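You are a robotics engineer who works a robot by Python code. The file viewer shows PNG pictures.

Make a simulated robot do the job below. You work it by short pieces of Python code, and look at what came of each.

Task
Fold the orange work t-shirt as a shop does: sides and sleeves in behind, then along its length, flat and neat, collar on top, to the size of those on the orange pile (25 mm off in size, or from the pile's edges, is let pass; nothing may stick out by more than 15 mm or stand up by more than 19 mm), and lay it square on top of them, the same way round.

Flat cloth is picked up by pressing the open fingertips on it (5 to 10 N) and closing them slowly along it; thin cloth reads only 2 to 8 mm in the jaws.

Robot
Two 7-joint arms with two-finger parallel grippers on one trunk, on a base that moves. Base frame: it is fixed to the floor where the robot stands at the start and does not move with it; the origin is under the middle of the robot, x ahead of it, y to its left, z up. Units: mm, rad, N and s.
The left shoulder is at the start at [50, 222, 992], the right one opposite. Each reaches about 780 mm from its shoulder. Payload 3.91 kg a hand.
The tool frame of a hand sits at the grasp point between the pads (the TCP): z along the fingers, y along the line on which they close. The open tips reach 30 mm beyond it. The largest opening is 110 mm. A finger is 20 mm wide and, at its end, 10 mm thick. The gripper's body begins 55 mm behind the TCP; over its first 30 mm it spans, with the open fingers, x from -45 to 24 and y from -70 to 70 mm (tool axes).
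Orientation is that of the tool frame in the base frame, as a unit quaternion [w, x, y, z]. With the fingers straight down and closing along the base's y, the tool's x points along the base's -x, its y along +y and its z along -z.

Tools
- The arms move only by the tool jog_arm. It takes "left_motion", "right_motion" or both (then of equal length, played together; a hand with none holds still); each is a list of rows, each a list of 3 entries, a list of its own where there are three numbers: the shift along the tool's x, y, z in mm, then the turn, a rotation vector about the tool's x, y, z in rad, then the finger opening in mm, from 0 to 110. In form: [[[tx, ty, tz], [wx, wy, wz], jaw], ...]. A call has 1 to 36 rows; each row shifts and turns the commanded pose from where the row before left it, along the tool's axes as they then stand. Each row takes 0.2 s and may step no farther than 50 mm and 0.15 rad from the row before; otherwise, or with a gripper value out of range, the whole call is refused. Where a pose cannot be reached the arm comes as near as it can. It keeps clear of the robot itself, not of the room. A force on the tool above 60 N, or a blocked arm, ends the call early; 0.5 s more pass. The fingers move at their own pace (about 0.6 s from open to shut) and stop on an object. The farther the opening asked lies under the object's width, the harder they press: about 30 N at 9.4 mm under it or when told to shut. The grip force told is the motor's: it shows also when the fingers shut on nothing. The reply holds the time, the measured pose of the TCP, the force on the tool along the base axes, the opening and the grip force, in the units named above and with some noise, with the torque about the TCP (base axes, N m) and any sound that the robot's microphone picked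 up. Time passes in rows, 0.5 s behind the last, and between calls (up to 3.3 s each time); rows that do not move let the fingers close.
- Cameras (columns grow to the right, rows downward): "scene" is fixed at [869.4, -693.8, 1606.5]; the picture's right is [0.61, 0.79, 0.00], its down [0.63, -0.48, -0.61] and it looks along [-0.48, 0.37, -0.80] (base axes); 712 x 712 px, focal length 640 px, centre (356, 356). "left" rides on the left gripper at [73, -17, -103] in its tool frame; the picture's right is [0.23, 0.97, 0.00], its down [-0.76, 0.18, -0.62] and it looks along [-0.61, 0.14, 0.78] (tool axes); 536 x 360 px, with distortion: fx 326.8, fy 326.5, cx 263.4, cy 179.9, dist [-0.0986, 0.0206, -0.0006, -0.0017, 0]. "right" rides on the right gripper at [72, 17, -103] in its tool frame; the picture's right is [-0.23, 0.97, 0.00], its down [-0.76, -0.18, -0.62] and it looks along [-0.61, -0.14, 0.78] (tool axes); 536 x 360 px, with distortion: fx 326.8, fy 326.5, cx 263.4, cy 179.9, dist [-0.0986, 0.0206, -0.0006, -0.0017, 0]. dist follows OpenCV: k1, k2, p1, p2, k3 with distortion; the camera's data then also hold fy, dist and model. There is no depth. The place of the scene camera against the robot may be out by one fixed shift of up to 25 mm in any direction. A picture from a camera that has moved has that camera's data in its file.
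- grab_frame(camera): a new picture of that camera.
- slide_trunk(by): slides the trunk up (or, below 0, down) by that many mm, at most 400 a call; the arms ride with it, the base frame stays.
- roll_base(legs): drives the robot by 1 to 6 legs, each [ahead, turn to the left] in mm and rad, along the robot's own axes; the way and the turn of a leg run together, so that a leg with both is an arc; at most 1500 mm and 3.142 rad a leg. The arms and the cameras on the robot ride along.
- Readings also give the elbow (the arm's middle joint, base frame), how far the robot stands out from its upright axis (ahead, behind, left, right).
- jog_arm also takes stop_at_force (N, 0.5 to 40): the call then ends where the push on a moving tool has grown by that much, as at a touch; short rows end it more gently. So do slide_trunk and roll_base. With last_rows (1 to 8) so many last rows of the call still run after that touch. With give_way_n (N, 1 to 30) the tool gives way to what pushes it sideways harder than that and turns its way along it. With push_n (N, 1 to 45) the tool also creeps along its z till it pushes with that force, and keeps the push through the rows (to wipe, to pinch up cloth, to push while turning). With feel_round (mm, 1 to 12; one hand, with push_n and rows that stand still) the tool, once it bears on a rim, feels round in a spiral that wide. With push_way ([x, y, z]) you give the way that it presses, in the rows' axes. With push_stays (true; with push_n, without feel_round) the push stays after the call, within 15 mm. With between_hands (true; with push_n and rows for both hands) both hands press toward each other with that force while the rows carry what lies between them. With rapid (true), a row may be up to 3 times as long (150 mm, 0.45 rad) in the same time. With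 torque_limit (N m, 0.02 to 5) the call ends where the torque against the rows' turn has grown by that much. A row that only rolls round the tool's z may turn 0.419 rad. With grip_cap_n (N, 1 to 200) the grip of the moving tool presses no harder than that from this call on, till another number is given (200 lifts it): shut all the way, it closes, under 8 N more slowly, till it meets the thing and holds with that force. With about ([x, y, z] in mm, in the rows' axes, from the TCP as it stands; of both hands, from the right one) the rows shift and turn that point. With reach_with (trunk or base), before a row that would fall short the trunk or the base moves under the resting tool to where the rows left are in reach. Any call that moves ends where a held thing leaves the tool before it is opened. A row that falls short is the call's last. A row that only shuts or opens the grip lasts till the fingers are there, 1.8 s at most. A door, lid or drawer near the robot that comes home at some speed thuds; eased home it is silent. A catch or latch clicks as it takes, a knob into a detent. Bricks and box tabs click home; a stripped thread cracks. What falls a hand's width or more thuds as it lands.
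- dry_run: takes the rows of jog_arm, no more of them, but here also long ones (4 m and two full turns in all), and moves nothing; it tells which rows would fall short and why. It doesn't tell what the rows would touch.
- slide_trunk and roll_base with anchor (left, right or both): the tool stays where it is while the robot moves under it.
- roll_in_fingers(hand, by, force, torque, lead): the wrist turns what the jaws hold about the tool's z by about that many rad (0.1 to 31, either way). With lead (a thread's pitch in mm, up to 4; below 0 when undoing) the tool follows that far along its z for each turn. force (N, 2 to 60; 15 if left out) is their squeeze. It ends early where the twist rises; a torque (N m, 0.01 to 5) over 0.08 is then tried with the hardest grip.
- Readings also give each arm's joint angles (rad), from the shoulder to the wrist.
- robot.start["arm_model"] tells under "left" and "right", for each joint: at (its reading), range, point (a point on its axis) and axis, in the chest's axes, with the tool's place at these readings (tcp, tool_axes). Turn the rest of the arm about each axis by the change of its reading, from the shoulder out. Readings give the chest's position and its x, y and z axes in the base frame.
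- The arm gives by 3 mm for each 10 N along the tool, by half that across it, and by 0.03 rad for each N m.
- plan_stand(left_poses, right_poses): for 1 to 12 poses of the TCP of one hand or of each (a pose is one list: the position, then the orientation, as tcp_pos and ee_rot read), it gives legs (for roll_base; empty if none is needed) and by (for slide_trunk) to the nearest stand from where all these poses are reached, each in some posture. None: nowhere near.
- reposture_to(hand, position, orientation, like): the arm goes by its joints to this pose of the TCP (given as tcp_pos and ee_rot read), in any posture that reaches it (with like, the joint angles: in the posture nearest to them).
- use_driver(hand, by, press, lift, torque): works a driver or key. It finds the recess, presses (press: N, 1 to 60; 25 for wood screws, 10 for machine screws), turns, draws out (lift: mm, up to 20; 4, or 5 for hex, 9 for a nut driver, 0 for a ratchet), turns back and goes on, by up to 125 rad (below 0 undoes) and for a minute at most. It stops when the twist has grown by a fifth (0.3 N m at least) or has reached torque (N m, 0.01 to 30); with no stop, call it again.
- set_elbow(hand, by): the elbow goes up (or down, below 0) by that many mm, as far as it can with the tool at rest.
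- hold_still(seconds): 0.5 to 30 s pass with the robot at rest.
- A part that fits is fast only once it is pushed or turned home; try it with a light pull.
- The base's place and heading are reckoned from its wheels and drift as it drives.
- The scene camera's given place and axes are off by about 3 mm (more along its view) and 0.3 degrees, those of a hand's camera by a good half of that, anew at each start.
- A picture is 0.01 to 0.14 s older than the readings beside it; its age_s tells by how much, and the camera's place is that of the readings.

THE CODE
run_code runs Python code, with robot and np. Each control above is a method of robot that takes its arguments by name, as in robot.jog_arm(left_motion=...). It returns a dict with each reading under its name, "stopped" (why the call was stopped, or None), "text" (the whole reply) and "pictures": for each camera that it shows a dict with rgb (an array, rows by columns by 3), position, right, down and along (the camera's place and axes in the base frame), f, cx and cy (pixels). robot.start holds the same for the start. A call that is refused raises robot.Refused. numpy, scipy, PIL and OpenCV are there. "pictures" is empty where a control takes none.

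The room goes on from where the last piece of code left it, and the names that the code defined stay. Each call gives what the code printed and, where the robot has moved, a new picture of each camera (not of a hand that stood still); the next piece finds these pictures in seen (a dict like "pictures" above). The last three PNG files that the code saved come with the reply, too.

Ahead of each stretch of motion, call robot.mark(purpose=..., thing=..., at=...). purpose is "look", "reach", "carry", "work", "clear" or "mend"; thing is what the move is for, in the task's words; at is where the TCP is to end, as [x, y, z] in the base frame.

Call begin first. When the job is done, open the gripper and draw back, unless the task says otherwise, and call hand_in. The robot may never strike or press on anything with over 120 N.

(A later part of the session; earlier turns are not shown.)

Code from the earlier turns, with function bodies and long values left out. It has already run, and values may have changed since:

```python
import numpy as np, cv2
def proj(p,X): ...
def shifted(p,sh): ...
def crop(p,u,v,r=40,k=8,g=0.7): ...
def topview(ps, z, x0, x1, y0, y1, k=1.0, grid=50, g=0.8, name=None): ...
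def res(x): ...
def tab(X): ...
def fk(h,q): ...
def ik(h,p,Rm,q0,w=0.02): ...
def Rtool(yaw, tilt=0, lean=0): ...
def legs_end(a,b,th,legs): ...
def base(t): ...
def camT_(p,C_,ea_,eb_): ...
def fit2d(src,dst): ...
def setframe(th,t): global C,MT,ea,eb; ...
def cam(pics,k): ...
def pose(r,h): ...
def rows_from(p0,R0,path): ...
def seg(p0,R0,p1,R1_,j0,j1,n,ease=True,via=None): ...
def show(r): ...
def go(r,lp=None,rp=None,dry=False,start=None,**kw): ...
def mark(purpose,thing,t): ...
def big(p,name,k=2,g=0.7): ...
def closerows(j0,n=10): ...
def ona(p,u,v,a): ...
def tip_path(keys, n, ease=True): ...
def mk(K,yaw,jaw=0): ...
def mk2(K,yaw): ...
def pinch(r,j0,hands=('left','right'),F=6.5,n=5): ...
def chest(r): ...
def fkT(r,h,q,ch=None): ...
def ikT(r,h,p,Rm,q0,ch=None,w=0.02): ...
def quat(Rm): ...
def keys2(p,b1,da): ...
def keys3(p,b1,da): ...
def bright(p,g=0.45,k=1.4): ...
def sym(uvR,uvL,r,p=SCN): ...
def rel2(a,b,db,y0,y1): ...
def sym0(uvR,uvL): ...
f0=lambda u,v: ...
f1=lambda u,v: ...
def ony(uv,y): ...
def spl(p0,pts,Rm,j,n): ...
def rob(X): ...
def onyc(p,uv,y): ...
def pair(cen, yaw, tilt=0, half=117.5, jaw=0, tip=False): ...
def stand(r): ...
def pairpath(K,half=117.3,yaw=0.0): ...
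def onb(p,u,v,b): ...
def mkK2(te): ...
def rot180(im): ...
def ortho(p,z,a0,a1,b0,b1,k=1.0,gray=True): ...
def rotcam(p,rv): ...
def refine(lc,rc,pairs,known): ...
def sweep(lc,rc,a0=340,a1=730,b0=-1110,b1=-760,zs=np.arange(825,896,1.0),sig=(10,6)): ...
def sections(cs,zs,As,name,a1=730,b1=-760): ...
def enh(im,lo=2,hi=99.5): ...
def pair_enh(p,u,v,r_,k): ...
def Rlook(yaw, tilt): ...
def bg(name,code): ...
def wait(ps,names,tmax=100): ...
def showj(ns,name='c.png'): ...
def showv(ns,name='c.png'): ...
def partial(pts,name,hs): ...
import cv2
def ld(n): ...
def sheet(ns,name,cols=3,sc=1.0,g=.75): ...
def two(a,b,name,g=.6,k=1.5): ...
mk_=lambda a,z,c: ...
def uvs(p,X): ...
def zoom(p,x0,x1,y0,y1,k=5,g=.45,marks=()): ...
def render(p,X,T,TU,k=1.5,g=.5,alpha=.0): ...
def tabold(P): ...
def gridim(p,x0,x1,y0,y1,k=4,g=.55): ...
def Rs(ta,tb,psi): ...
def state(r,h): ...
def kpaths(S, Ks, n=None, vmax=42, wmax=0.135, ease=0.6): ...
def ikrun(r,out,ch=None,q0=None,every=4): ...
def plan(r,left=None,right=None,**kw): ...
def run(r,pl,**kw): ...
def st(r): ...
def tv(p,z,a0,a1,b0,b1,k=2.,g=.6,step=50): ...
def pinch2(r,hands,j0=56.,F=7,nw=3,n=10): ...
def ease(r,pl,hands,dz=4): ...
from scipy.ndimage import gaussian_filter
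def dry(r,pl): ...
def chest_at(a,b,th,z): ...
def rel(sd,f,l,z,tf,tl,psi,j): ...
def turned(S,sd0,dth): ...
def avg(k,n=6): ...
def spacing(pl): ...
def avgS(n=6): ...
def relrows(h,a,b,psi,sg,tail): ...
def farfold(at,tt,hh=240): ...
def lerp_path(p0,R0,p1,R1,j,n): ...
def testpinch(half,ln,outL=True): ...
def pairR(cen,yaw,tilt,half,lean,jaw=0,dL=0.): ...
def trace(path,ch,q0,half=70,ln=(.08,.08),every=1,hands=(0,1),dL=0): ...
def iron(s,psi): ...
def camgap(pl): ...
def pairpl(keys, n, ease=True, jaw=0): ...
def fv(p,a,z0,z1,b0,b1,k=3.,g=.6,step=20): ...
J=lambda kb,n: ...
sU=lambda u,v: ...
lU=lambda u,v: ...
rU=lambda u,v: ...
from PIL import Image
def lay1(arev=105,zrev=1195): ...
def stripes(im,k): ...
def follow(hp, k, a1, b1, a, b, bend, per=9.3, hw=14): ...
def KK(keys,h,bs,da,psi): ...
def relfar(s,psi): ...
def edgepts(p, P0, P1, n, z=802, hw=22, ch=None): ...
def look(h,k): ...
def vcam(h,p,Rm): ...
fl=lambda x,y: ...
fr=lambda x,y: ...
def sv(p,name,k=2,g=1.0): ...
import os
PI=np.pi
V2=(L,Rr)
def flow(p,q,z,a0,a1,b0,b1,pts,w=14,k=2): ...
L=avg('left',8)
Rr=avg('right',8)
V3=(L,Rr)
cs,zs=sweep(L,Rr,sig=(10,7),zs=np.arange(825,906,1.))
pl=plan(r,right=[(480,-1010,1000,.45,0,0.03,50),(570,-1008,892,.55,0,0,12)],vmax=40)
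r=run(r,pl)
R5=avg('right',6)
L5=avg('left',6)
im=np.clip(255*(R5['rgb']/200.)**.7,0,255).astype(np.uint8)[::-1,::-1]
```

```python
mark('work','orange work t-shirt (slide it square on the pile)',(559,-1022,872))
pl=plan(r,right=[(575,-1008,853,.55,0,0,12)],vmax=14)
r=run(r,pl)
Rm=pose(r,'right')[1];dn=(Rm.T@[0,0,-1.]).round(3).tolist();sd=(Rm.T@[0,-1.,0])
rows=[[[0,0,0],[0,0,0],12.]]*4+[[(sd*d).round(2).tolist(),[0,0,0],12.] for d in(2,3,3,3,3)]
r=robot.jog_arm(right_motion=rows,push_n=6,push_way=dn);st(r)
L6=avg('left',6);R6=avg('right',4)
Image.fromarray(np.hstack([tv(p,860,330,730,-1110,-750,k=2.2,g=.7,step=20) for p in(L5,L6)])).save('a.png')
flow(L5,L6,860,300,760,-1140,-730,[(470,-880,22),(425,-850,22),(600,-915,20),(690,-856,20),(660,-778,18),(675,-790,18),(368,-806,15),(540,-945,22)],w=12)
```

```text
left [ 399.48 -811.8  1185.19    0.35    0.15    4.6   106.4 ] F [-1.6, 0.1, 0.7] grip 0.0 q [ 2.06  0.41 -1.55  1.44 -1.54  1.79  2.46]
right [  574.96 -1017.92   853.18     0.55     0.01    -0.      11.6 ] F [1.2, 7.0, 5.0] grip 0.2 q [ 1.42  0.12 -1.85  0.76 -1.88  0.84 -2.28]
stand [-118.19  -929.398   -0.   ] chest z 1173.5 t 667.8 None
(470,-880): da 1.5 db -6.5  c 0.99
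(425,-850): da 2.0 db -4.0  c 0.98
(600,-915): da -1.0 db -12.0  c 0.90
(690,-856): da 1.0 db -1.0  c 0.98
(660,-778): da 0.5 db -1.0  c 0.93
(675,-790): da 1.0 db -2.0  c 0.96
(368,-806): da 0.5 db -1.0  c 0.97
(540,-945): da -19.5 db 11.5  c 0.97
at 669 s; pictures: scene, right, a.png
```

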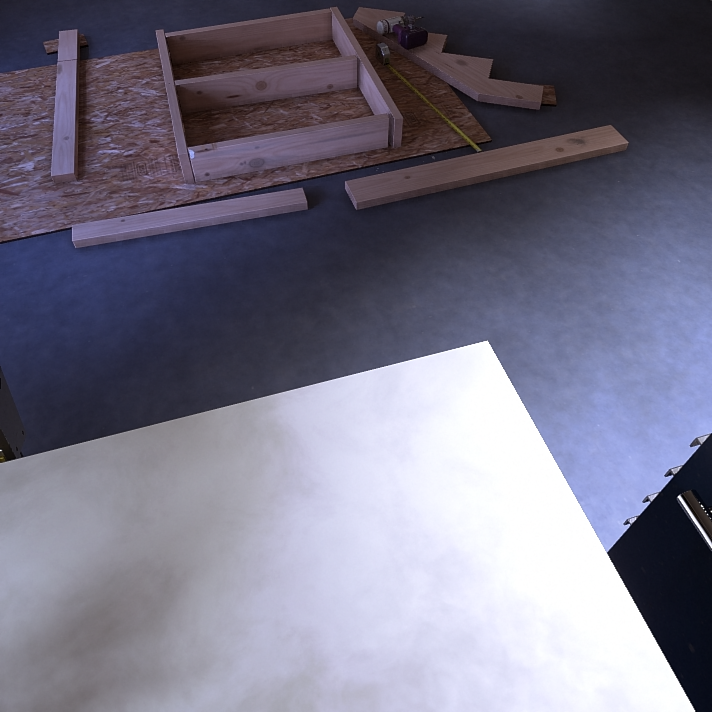

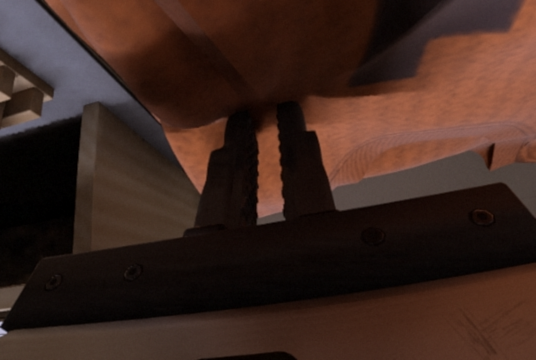

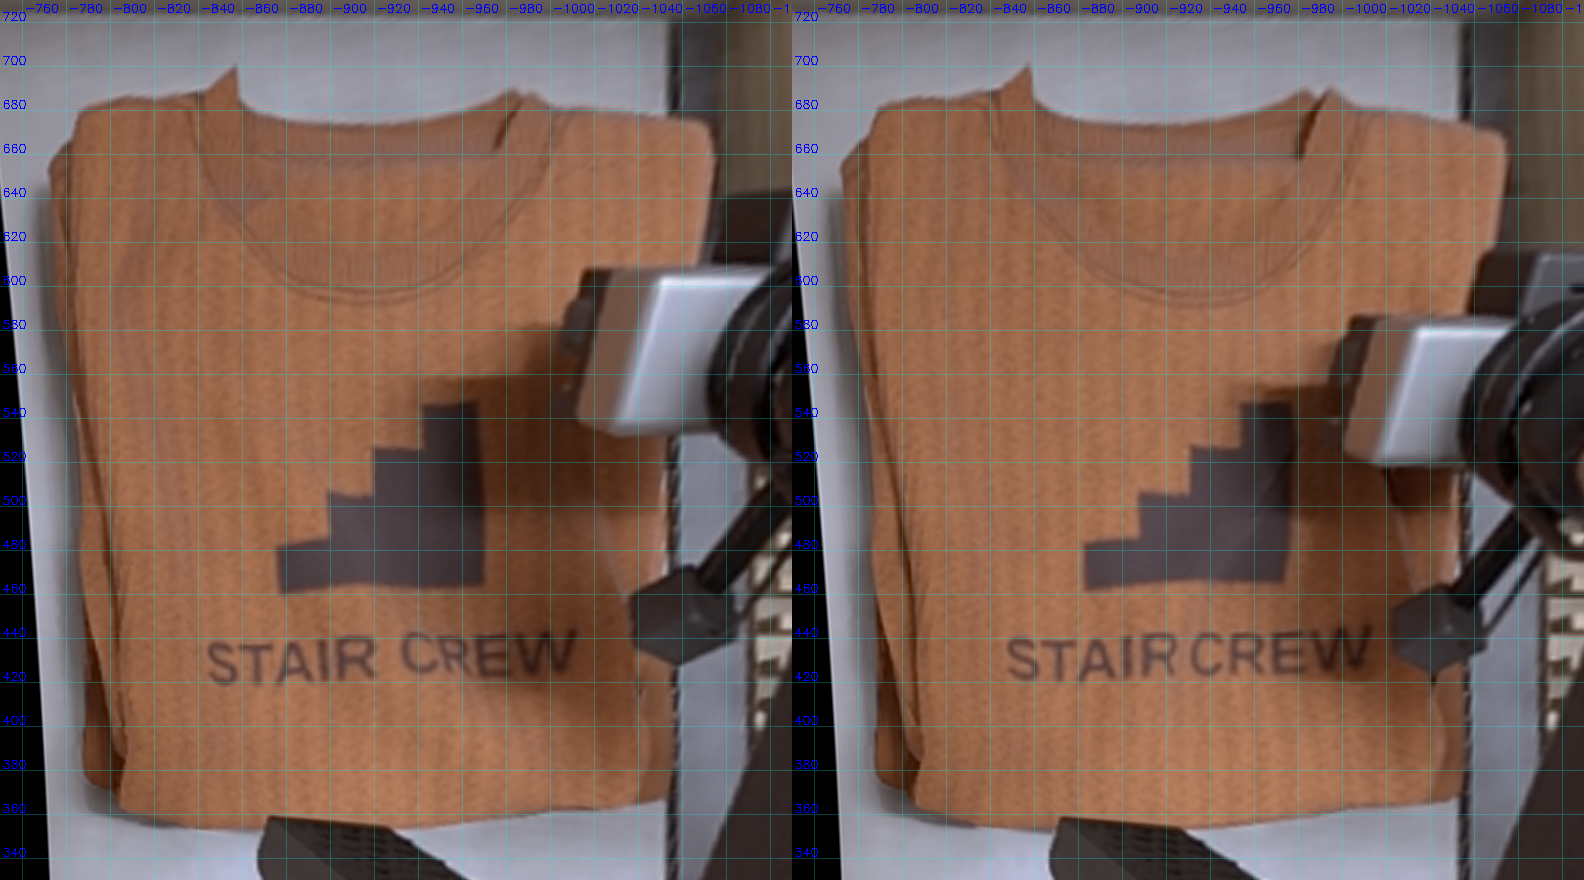

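```python
def leftedges(p,As=range(380,690,20),z=850):
    # silhouette of the cloth against the table on the left side
    out=[]
    for a_ in As:
        im=ortho(p,z,a_-3,a_+3,-830,-762,4).mean(0);red=(im[:,0]-im[:,2])/(im.sum(1)+15);lum=im.sum(1)
        i=np.argmax(red>.13);out.append(-762-(i+.5)/4)
    return np.array(out)
As=list(range(380,680,20));print(As)
for n,p in(('V2',V2[0]),('V3',V3[0]),('L5',L5),('L6',L6)): print(n,np.round(leftedges(p,As),1))
Image.fromarray(np.hstack([tv(p,855,350,710,-860,-760,k=3.5,g=.7,step=20) for p in(V2[0],L5,L6)])).save('a.png')
print(robot.hold_still(seconds=0.5)['right_force'] if False else '')
```

```text
[380, 400, 420, 440, 460, 480, 500, 520, 540, 560, 580, 600, 620, 640, 660]
V2 [-788.9 -788.4 -789.4 -788.4 -788.4 -786.1 -762.4 -786.9 -785.6 -783.6 -781.4 -777.6 -775.9 -775.9 -775.1]
V3 [-788.9 -788.6 -789.1 -765.6 -786.9 -785.1 -785.9 -785.4 -784.1 -781.1 -777.1 -773.4 -772.4 -771.9 -772.1]
L5 [-788.9 -767.9 -789.1 -788.4 -764.1 -785.4 -786.6 -785.9 -784.1 -781.9 -777.6 -773.9 -773.4 -772.9 -773.1]
L6 [-768.9 -788.6 -789.1 -788.4 -787.6 -785.4 -786.6 -785.9 -784.4 -781.6 -777.9 -774.1 -773.6 -773.1 -773.1]
at 669 s; pictures: a.png
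```

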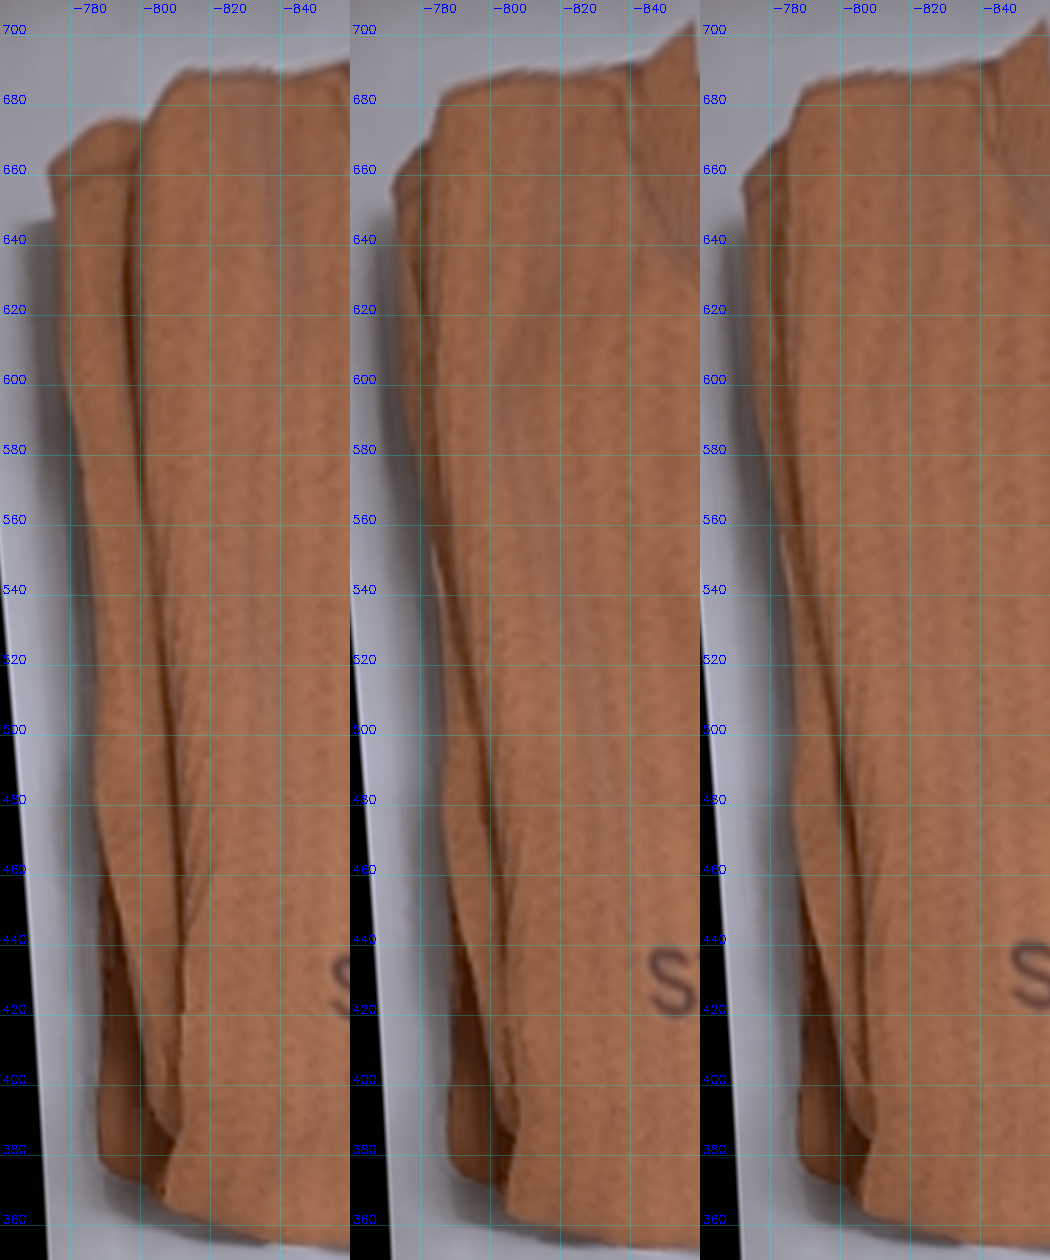

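```python
Rm=pose(r,'right')[1];dn=(Rm.T@[0,0,-1.]).round(3).tolist();sd=(Rm.T@[0,-1.,0])
rows=[[[0,0,0],[0,0,0],12.]]*1+[[(sd*d).round(2).tolist(),[0,0,0],12.] for d in(2,2.5,2.5)]+[[[0,0,0],[0,0,0],12.]]*2
r=robot.jog_arm(right_motion=rows,push_n=7,push_way=dn);st(r);print(r['text'][:900])
L7=avg('left',6);R7=avg('right',4)
for n,p in(('L6',L6),('L7',L7)): print(n,np.round(leftedges(p,As),1))
Image.fromarray(np.hstack([tv(p,860,330,730,-1110,-750,k=2.2,g=.7,step=20) for p in(L6,L7)])).save('a.png')
flow(L6,L7,860,300,760,-1140,-730,[(470,-885,14),(425,-850,14),(600,-925,14),(690,-856,14),(660,-778,14),(675,-790,14),(368,-806,14),(665,-1065,14)],w=12)
```

```text
left [ 399.26 -811.77 1185.29    0.35    0.15    4.6   106.4 ] F [-1.7, 0.3, 0.8] grip 0.1 q [ 2.06  0.41 -1.55  1.44 -1.54  1.79  2.46]
right [  574.84 -1023.26   852.58     0.55     0.02    -0.      11.6 ] F [0.7, 7.3, 7.2] grip 0.3 q [ 1.42  0.14 -1.85  0.78 -1.88  0.84 -2.28]
stand [-118.19  -929.398   -0.   ] chest z 1173.5 t 670.0 None
clock: 670.0
left_tcp_pos: [558.8, -1001.5, 1213.1]
left_ee_rot: [0.087, 0.827, 0.529, 0.17]
left_force: [-1.7, 0.3, 0.8]
left_mean force: [-1.76, 0.11, 0.77]
left_wrist_torque: [0.07, -0.09, -0.23]
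left_finger_gap: 106.4
left_finger_force: 0.1
left_joint angles: [2.061, 0.412, -1.55, 1.445, -1.536, 1.791, 2.456]
left_elbow: [427.0, -739.0, 1306.0]
right_tcp_pos: [655.6, -1251.7, 878.1]
right_ee_rot: [0.271, 0.153, 0.95, -0.035]
right_force: [0.7, 7.3, 7.2]
right_mean force: [0.66, 7.29, 7.23]
right_wrist_torque: [-0.41, -0.33, 0.07]
right_finger_gap: 11.6
right_finger_force: 0.3
right_joint angles: [1.424, 0.14, -1.847, 0.78, -1.88, 0.836, -2.281]
right_elbow: [293.0, -1293.0, 1125.0]
right joints allow a turn about the tool's z of: [5.585, -0.698]
trunk travel left (down, up): [-416.0, 67.0]
robot x, y, heading: [41.7, -950.5, -0.318]
stands out: [700.0, 290.0, 380.0, 320.0]
chest posi
L6 [-768.9 -788.6 -789.1 -788.4 -787.6 -785.4 -786.6 -785.9 -784.4 -781.6 -777.9 -774.1 -773.6 -773.1 -773.1]
L7 [-788.6 -767.6 -789.1 -788.4 -787.9 -785.6 -786.4 -785.9 -784.4 -781.4 -777.9 -774.4 -773.9 -773.1 -773.1]
(470,-885): da 1.0 db -4.0  c 1.00
(425,-850): da 1.5 db -3.0  c 0.99
(600,-925): da -0.5 db -5.5  c 0.93
(690,-856): da -0.5 db -4.0  c 0.98
(660,-778): da 0.5 db -1.0  c 0.86
(675,-790): da 0.5 db -3.5  c 0.87
(368,-806): da 0.5 db -0.5  c 0.98
(665,-1065): da -1.5 db -2.5  c 0.92
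at 671 s; pictures: scene, right, a.png
```

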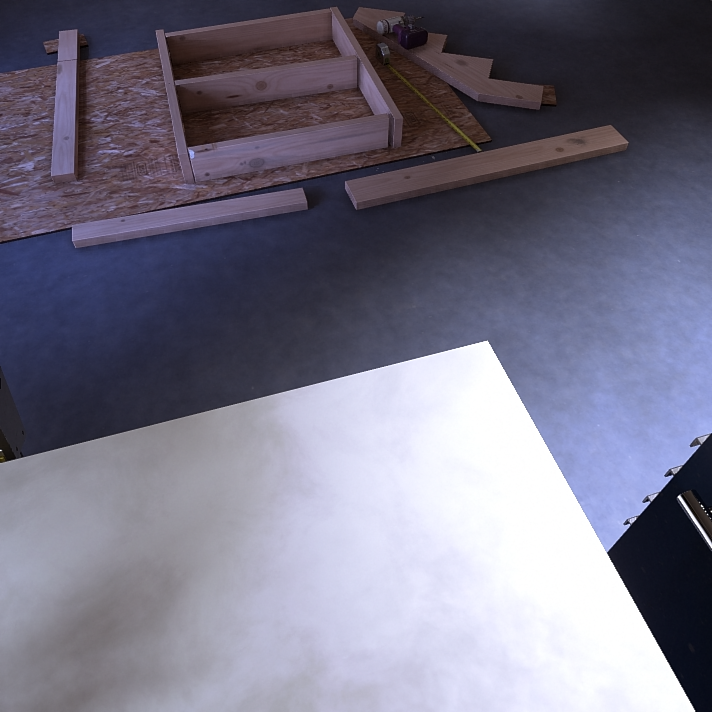

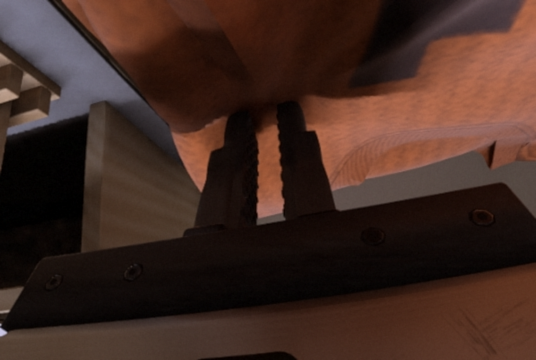

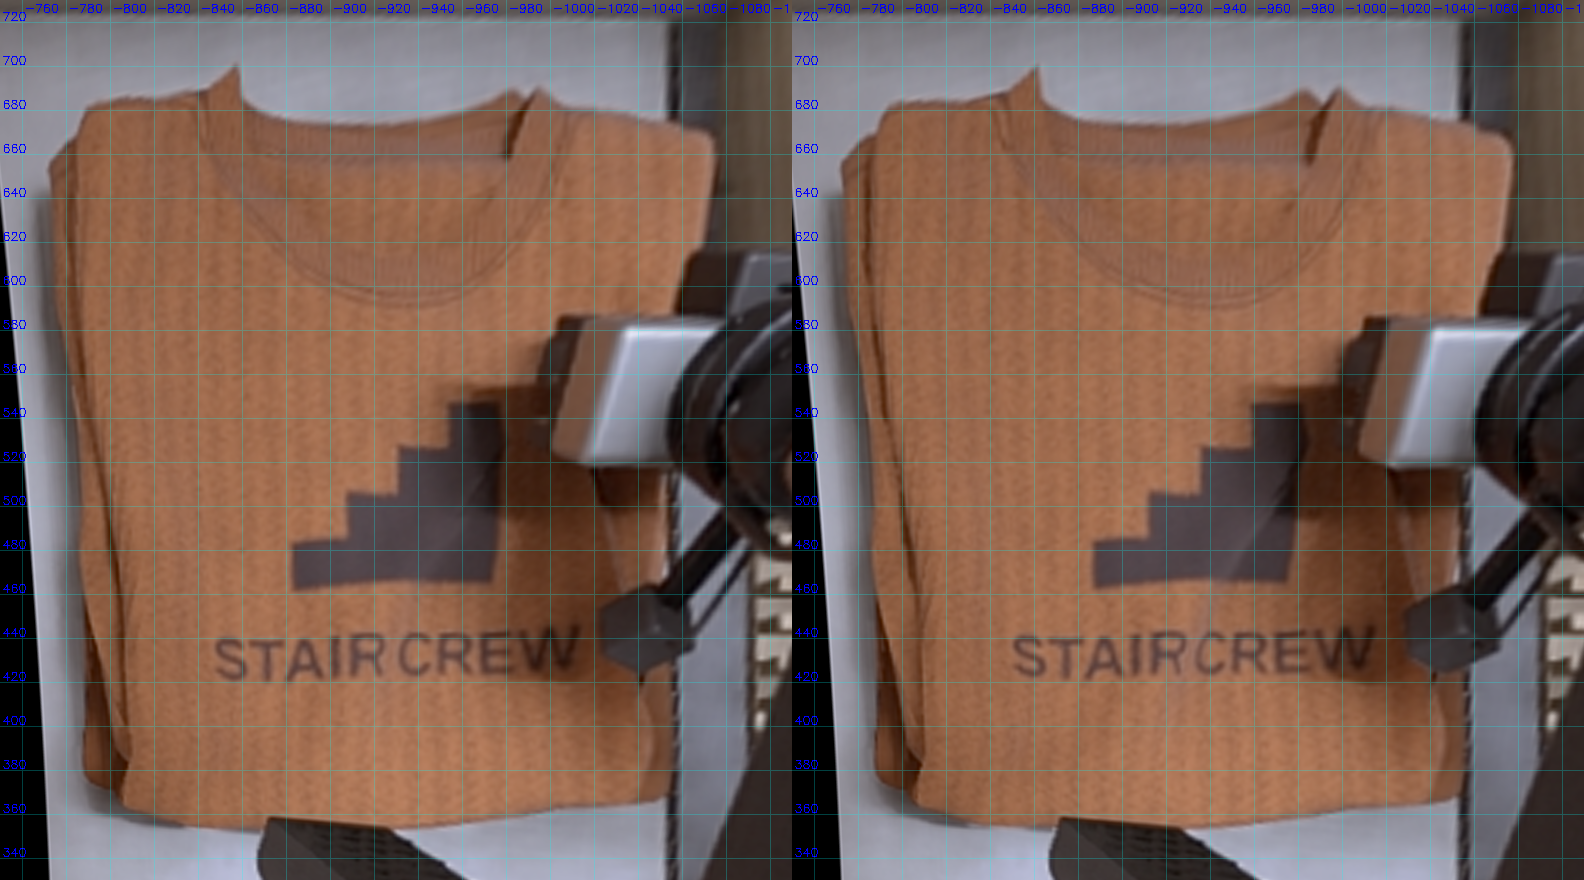

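```python
pk=np.array([[355,-808,855],[355,-1040,855],[440,-915,880],[600,-781,865],[670,-1072,870],[690,-920,860],[670,-775,850]],float)
look('right',(240,-1010,1170,.2,0,.1,109));look('right',(290,-1010,1110,.2,0,.1,109));look('right',(280,-1040,1120,.25,0,.25,109))
pl=plan(r,right=[(572,-1022,885,.55,0,0,14),(470,-1016,990,.42,0,.04,65),(280,-1012,1120,.22,0,.1,109)],vmax=40)
ikrun(r,pl[0])
mark('clear','orange work t-shirt',(273,-1012,1149))
r=run(r,pl);st(r)
L=avg('left',8);Rr=avg('right',8);V4=(L,Rr)
Image.fromarray(np.hstack([tv(p,860,330,730,-1110,-750,k=2.2,g=.7,step=20) for p in(L,Rr)])).save('a.png')
cs,zs=sweep(L,Rr,sig=(10,7),zs=np.arange(825,906,1.))
sections(cs,zs,[390,415,440,470,510,560,610,650],'b.png')
```

```text
right (240, -1010, 1170, 0.2, 0, 0.1, 109) cam [ 141. -999. 1286.] [[414, 23], [246, 43], [338, 94], [404, 152], [256, 192], [329, 187], [398, 170]]
right (290, -1010, 1110, 0.2, 0, 0.1, 109) cam [ 191. -999. 1226.] [[441, 4], [238, 27], [348, 89], [420, 157], [252, 201], [334, 195], [412, 177]]
right (280, -1040, 1120, 0.25, 0, 0.25, 109) cam [  175. -1040.  1231.] [[454, 25], [262, 16], [356, 91], [407, 162], [243, 186], [321, 189], [395, 179]]
right 14 rows, worst err 0.0 end q [ 2.07  0.55 -1.58  1.93 -1.3   1.62 -1.86] min elbow 0.82 j5 -1.88..-1.30 j7 -2.27..-1.86
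left [ 400.27 -812.28 1184.89    0.35    0.15    4.6   106.4 ] F [0.6, 0.1, 2.6] grip 0.0 q [ 2.06  0.41 -1.55  1.44 -1.54  1.79  2.46]
right [  280.09 -1012.23  1116.9      0.22    -0.01     0.09   109.  ] F [0.9, 0.0, -1.8] grip 0.1 q [ 2.06  0.54 -1.57  1.93 -1.31  1.64 -1.84]
stand [-118.19  -929.398   -0.   ] chest z 1173.7 t 674.5 None
at 674 s; pictures: scene, right, a.png, b.png
```

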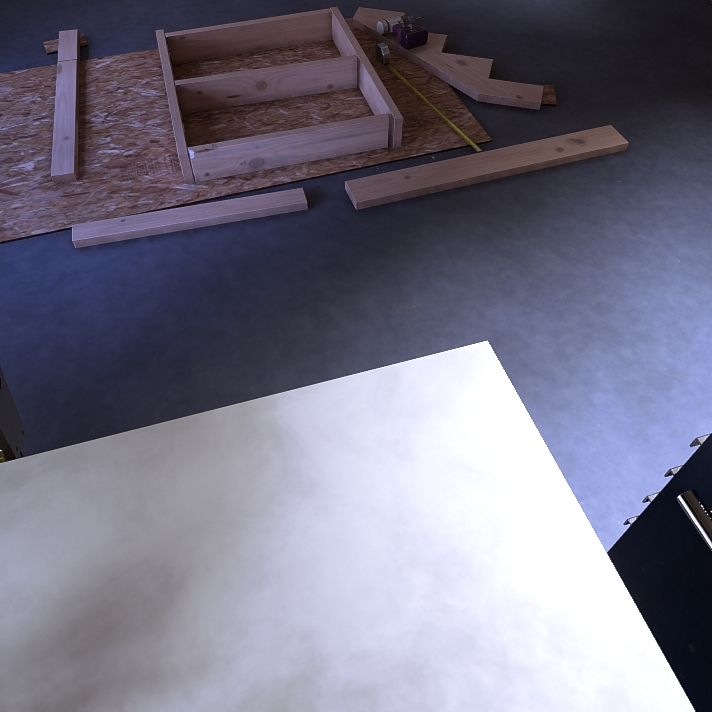

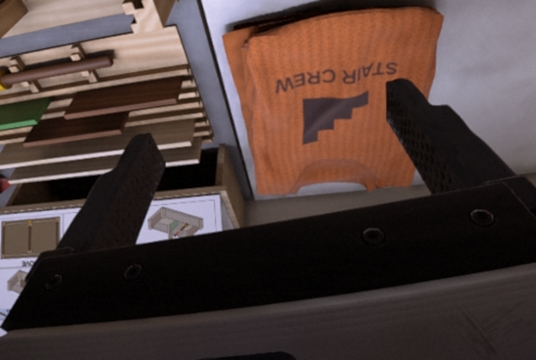

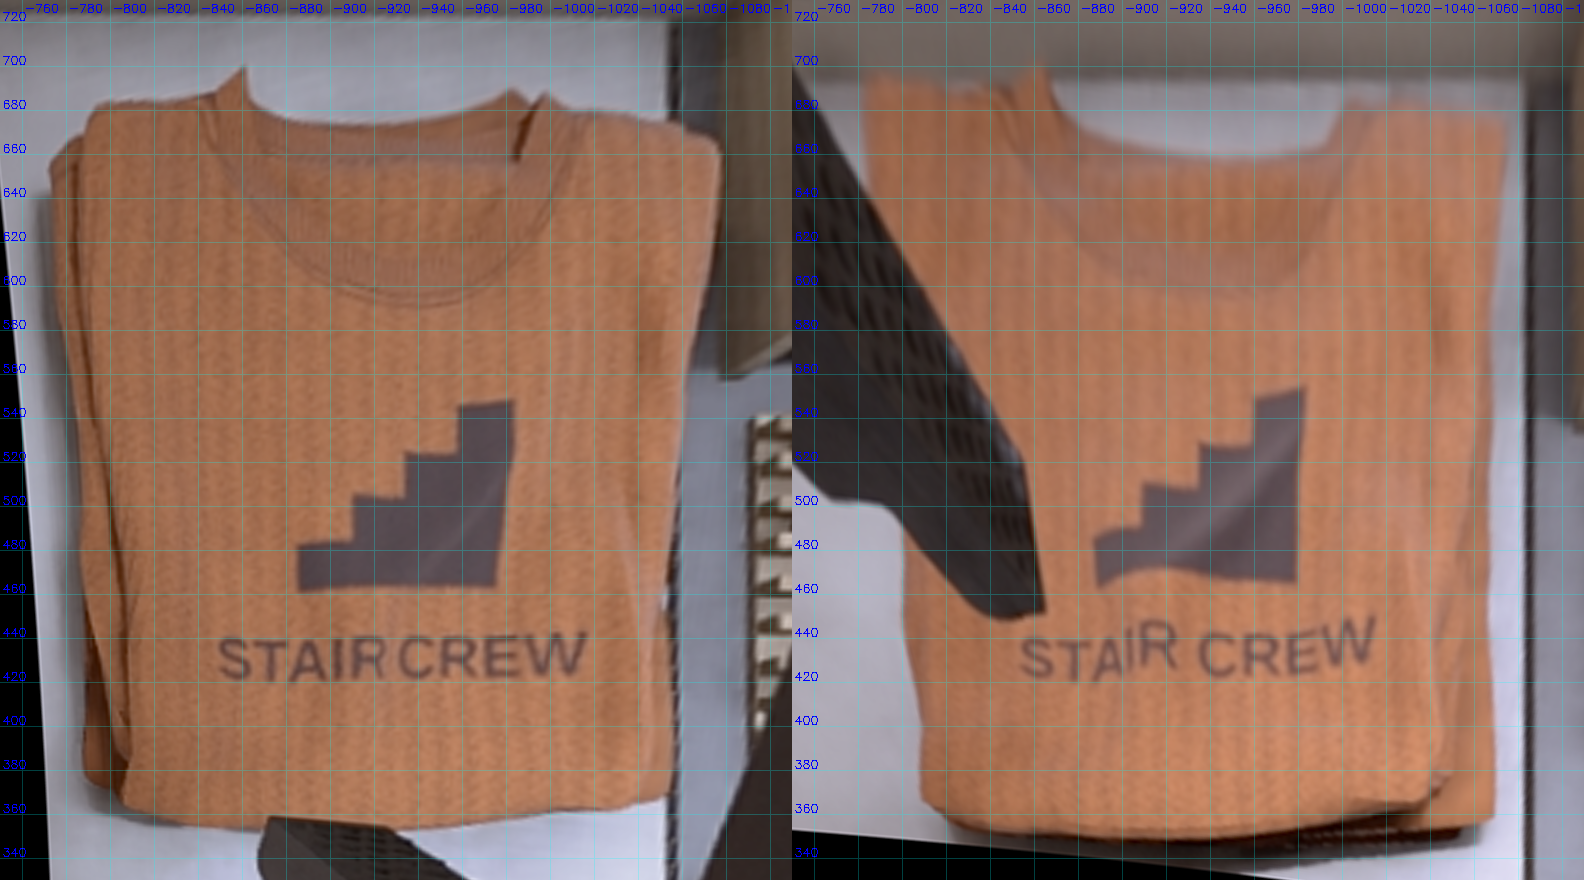

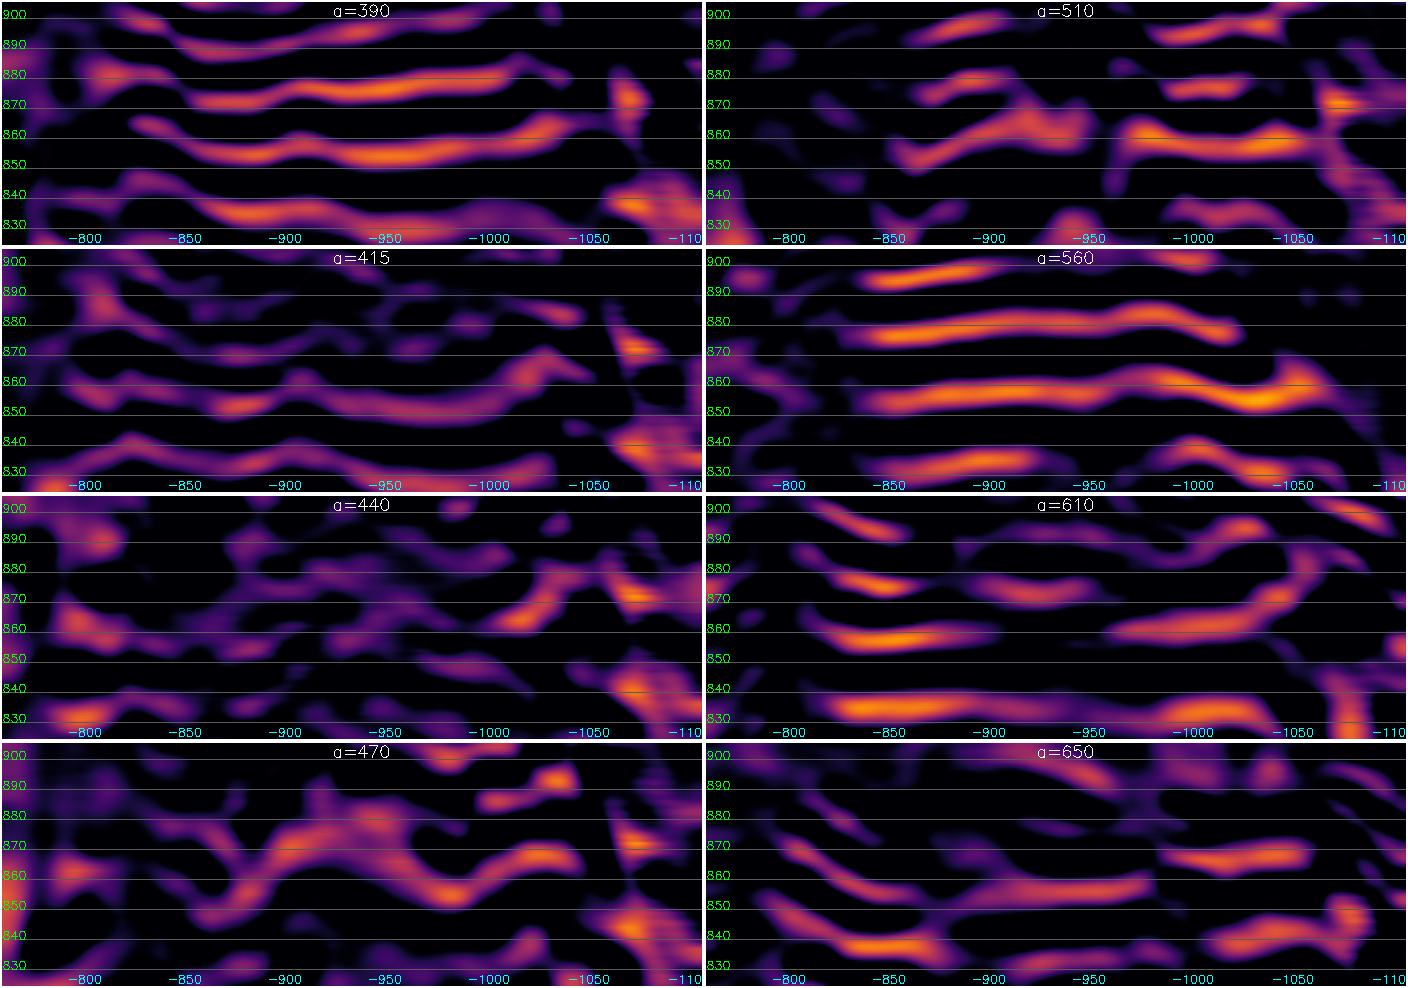

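```python
def hmap(lc,rc,z0=844,z1=890,sig=(5,4),lam=.035,it=40,a0=340,a1=730,b0=-1110,b1=-760):
    zs=np.arange(z0,z1+1,1.);cs,_=sweep(lc,rc,a0,a1,b0,b1,zs=zs,sig=sig)
    C=(1-cs[:,::3,::3]).astype(np.float32);C+=(.0006*(zs-860)**2*.5)[:,None,None].astype(np.float32)
    P=(lam*np.abs(zs[:,None]-zs[None])**1.4).astype(np.float32)
    def agg(C):
        Lr=C.copy()
        for i in range(1,C.shape[1]):
            p=Lr[:,i-1];m=(p[None]+P[:,:,None]).min(1);Lr[:,i]+=m-m.min(0)
        return Lr
    S=agg(C)+agg(C[:,::-1])[:,::-1];T=C.transpose(0,2,1);S=S+(agg(T)+agg(T[:,::-1])[:,::-1]).transpose(0,2,1)
    H=zs[S.argmin(0)];conf=np.take_along_axis(cs[:,::3,::3],S.argmin(0)[None],0)[0]
    return H,conf
def showh(Hs,name,a1=730,b1=-760):
    ims=[]
    for H,cf in Hs:
        im=cv2.applyColorMap((np.clip((H-846)/38,0,1)*255).astype(np.uint8),cv2.COLORMAP_TURBO)[:,:,::-1].astype(float);im*=np.where(gaussian_filter(cf,1)>.22,1,.3)[...,None]
        im=cv2.resize(im.astype(np.uint8),None,fx=4.5,fy=4.5,interpolation=cv2.INTER_NEAREST)
        for a_ in range(380,700,30):
            for b_ in range(-800,-1080,-30): cv2.putText(im,'%d'%(H[(a1-a_)//3,(b1-b_)//3]-800),(int((b1-b_)*1.5)-8,int((a1-a_)*1.5)+4),0,.38,(255,255,255),1)
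            cv2.putText(im,str(a_),(0,int((a1-a_)*1.5)+4),0,.38,(0,255,255),1)
        for b_ in range(-800,-1080,-60): cv2.putText(im,str(b_),(int((b1-b_)*1.5)-18,12),0,.38,(0,255,255),1)
        ims.append(im)
    Image.fromarray(np.hstack(ims)).save(name)
Hs=[hmap(*V) for V in(V2,V3,V4)];showh(Hs,'a.png')
```

```text
at 674 s; pictures: a.png
```

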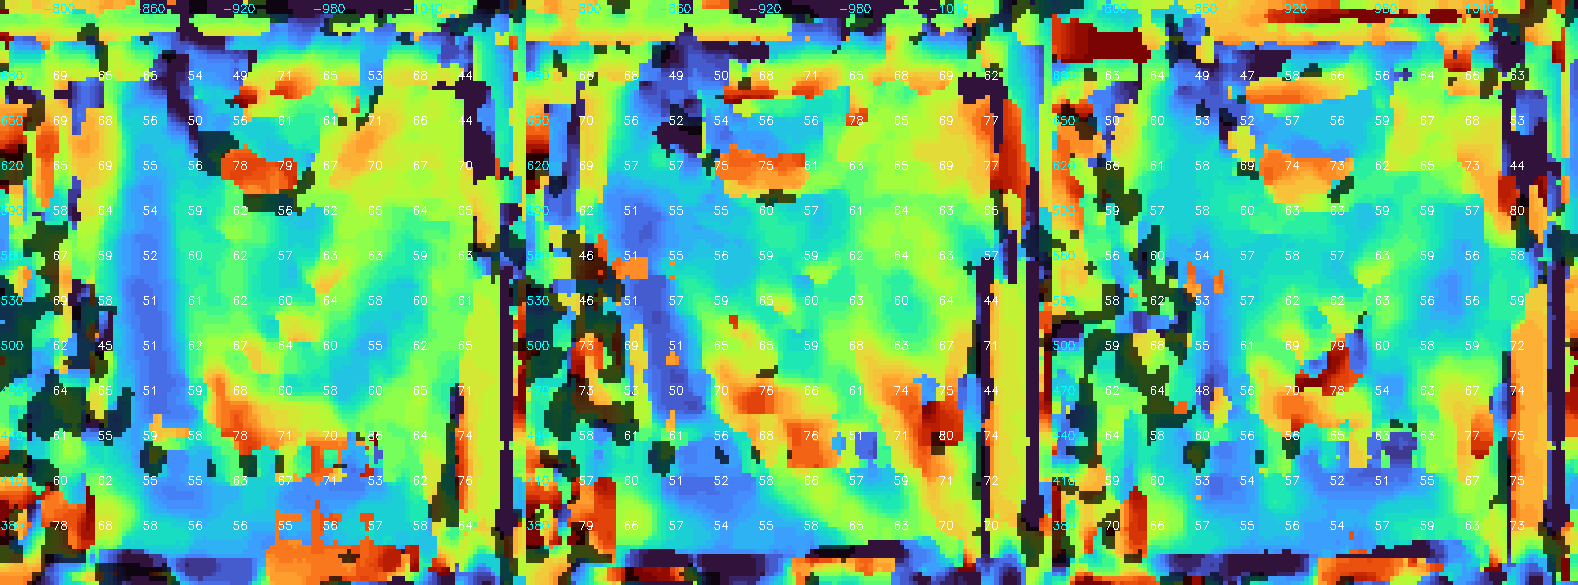

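```python
names=[k for k,v in globals().items() if isinstance(v,dict) and 'rgb' in v]
print(len(names),names)
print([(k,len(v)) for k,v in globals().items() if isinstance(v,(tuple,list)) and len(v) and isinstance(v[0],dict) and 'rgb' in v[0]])
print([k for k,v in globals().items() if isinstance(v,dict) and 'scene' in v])
```

```text
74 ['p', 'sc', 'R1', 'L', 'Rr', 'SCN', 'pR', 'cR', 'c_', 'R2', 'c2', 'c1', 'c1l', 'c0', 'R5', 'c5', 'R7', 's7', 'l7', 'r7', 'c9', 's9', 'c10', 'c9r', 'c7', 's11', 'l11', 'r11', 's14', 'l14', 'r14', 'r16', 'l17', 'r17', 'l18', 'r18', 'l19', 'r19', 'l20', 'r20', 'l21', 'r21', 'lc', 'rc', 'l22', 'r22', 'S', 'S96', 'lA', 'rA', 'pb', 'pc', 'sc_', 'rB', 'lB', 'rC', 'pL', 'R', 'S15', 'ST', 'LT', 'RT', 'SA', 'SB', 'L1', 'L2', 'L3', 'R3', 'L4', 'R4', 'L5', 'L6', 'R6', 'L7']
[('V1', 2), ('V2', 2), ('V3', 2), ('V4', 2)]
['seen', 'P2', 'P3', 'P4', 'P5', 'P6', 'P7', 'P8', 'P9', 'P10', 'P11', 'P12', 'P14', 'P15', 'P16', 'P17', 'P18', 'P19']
at 674 s; pictures: none, as the robot has not moved
```

```python
ims=[]
for n in('S','S15','ST','SA','SB','sc_'):
    p=globals()[n];print(n,np.round(p['position']),np.asarray(p['rgb']).shape)
    im=tv(p,810,-20,780,-900,-50,k=.62,g=.8,step=100);cv2.putText(im,n,(200,30),0,.8,(255,0,0),2);ims.append(im)
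Image.fromarray(np.vstack([np.hstack(ims[:3]),np.hstack(ims[3:])])).save('a.png')
```

```text
S [ 551. -391. 1606.] (712, 712, 3)
S15 [ 551. -391. 1606.] (712, 712, 3)
ST [ 551. -391. 1606.] (712, 712, 3)
SA [ 551. -391. 1606.] (712, 712, 3)
SB [ 551. -391. 1606.] (712, 712, 3)
sc_ [ 551. -391. 1606.] (712, 712, 3)
at 674 s; pictures: a.png
```

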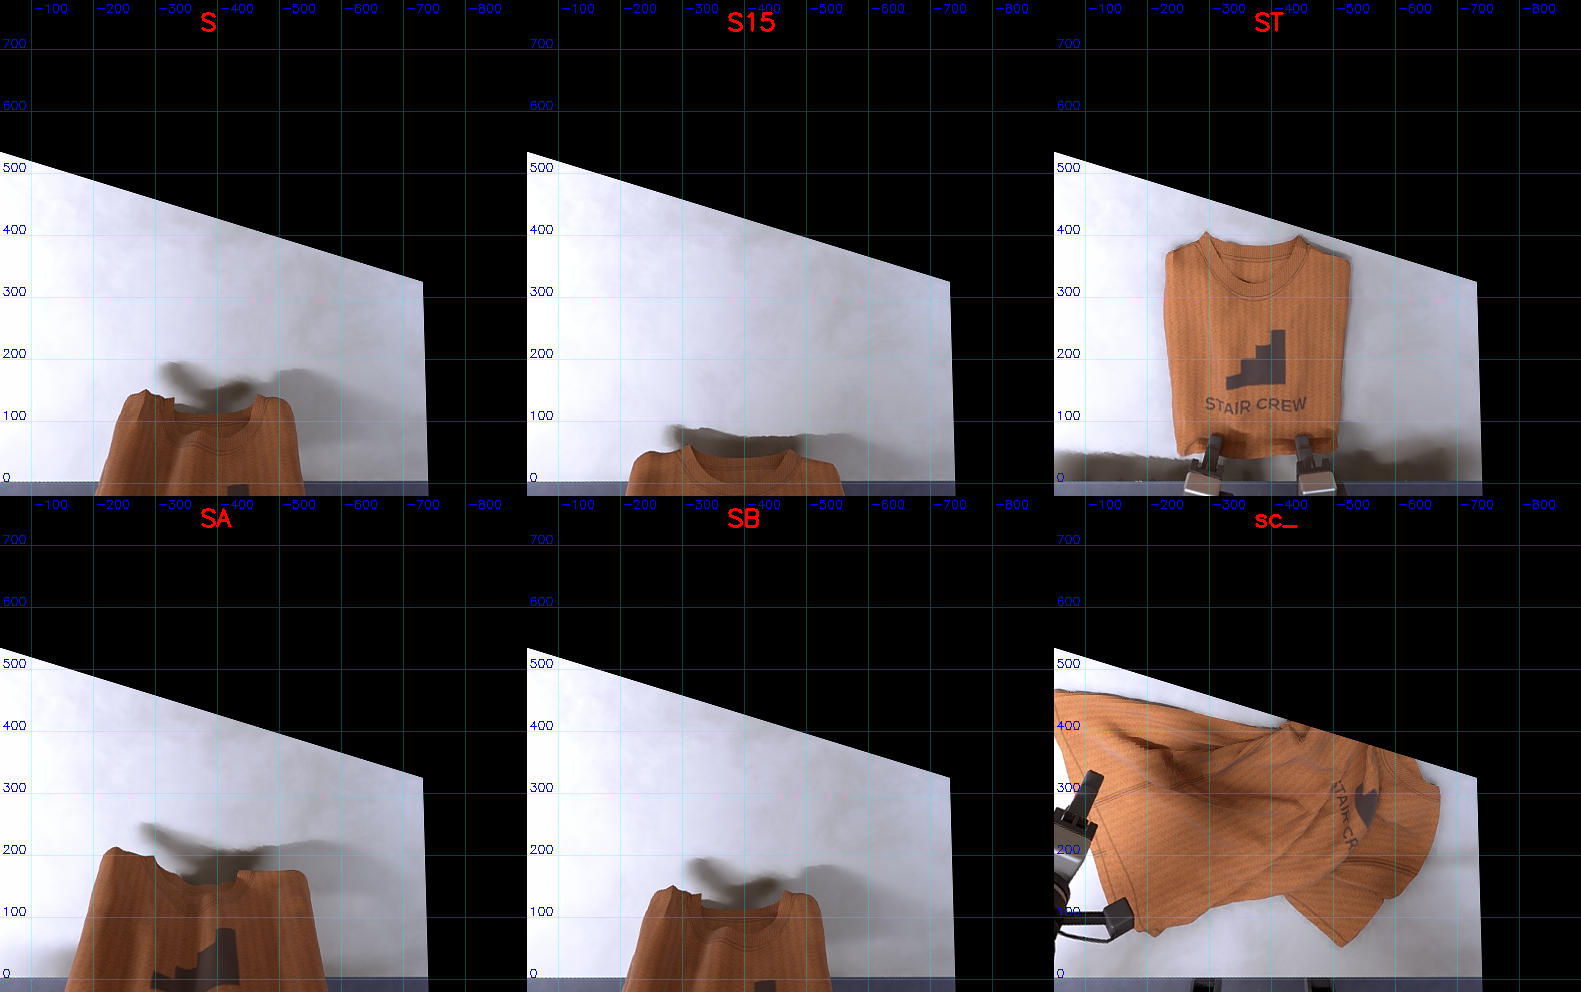

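```python
fs=sorted(os.listdir('pics'));print(len(fs),fs[:6],fs[-12:])
```

```text
2968 ['000_left.json', '000_left.png', '000_right.json', '000_right.png', '000_scene.json', '000_scene.png'] ['996_scene.json', '996_scene.png', '997_scene.json', '997_scene.png', '998_scene.json', '998_scene.png', '999_left.json', '999_left.png', '999_right.json', '999_right.png', '999_scene.json', '999_scene.png']
at 674 s; pictures: none, as the robot has not moved
```

```python
sc_f=sorted([f for f in fs if f.endswith('_scene.png')],key=lambda s:int(s.split('_')[0]))
sel=[];prev=None
for f in sc_f[-260:]:
    im=np.asarray(Image.open('pics/'+f).convert('RGB').resize((178,178)),float)
    if prev is None or np.abs(im-prev).mean()>5: sel.append((f,im));prev=im
sel=sel[-48:];print(len(sel))
T=[]
for f,im in sel:
    im=im.astype(np.uint8).copy();cv2.putText(im,f.split('_')[0],(2,14),0,.5,(255,255,0),1);T.append(im)
while len(T)%8:T.append(T[0]*0)
Image.fromarray(np.vstack([np.hstack(T[i:i+8]) for i in range(0,len(T),8)])).save('a.png')
```

```text
29
at 674 s; pictures: a.png
```

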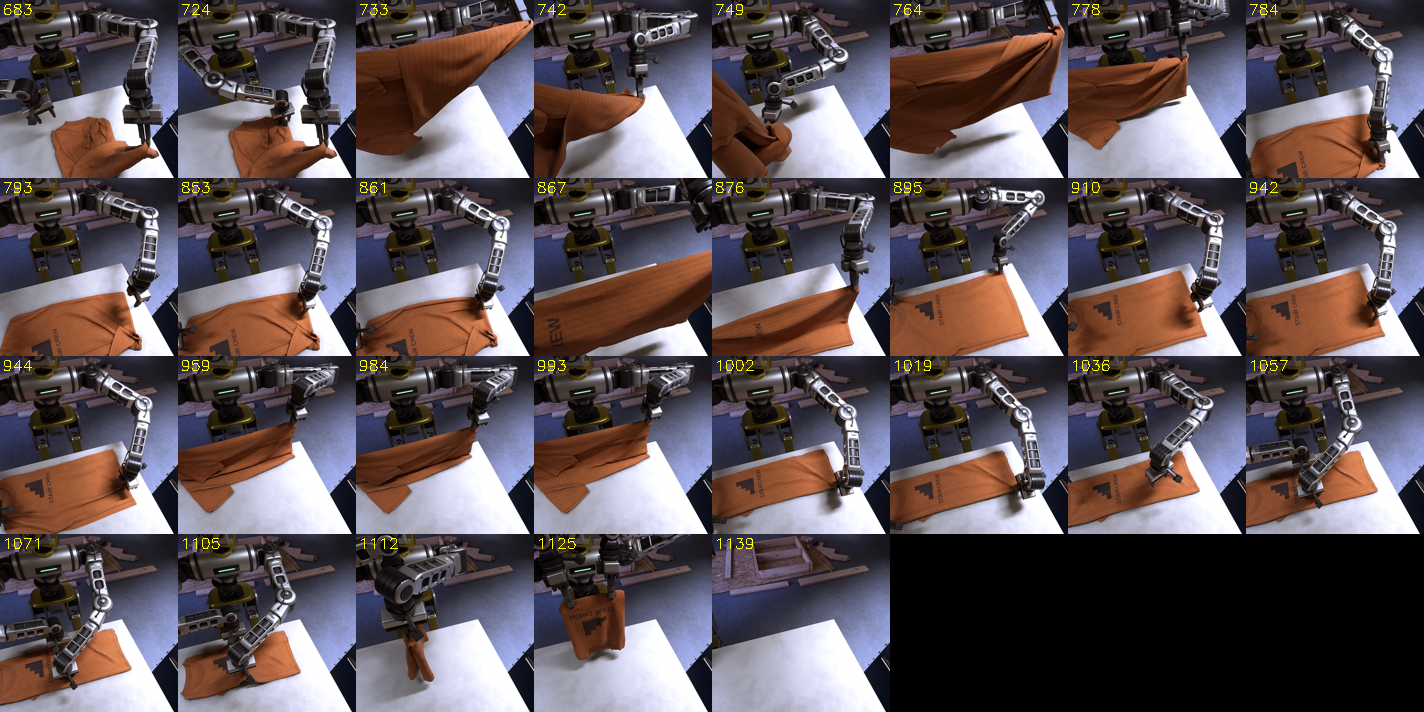

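```python
pl=plan(r,left=[(540,-798,1010,.68,.04,3.7,75),(626,-792,895,.85,0,PI,48)],vmax=42)
q=ikrun(r,pl[0]);dry(r,pl)
p2=kpaths({'left':np.array([626,-792,895,.85,0,PI,48.])},{'left':[(632,-793,859,.85,0,PI,48),(632,-797,859,.85,0,PI,5),(632,-775,861,.85,0,PI,5)]})
ikrun(r,p2,q0=q)
```

```text
left 15 rows, worst err 0.0 end q [ 1.48  0.24 -1.96  0.86 -2.19  0.62  1.14] min elbow 0.86 j5 -2.19..-1.56 j7 1.14..2.41
every row is in reach
left 3 rows, worst err 0.0 end q [ 1.4   0.21 -1.96  0.72 -2.16  0.52  1.08] min elbow 0.68 j5 -2.17..-2.16 j7 1.08..1.10
at 674 s; pictures: scene
```

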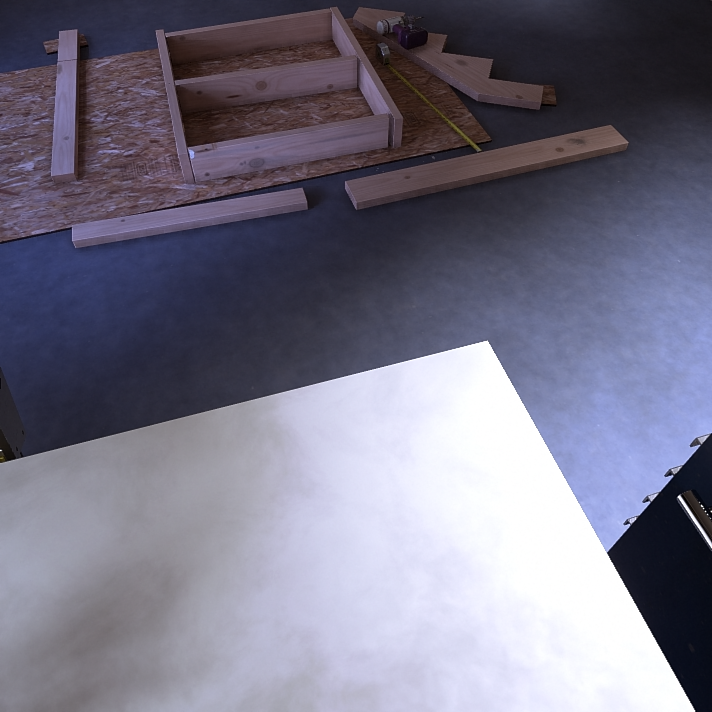

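```python
mark('reach','orange work t-shirt (left roll of the top half)',(610,-793,879))
r=run(r,pl);st(r)
L8=avg('left',8);R8=avg('right',6)
Image.fromarray(tv(L8,862,540,720,-920,-740,k=4.5,g=.7,step=20)).save('a.png');print(L8['position'])
```

```text
left [ 625.47 -793.61  894.44    0.85   -0.      3.14   47.3 ] F [-0.7, -0.4, 0.1] grip 0.0 q [ 1.46  0.24 -1.92  0.86 -2.2   0.63  1.12]
right [  280.28 -1012.17  1117.       0.22    -0.01     0.09   109.  ] F [0.6, 0.0, -1.9] grip 0.1 q [ 2.06  0.54 -1.57  1.92 -1.31  1.64 -1.84]
stand [-118.19  -929.398   -0.   ] chest z 1173.9 t 678.0 None
[ 573.03810585 -776.48796518 1036.        ]
at 678 s; pictures: scene, left, a.png
```

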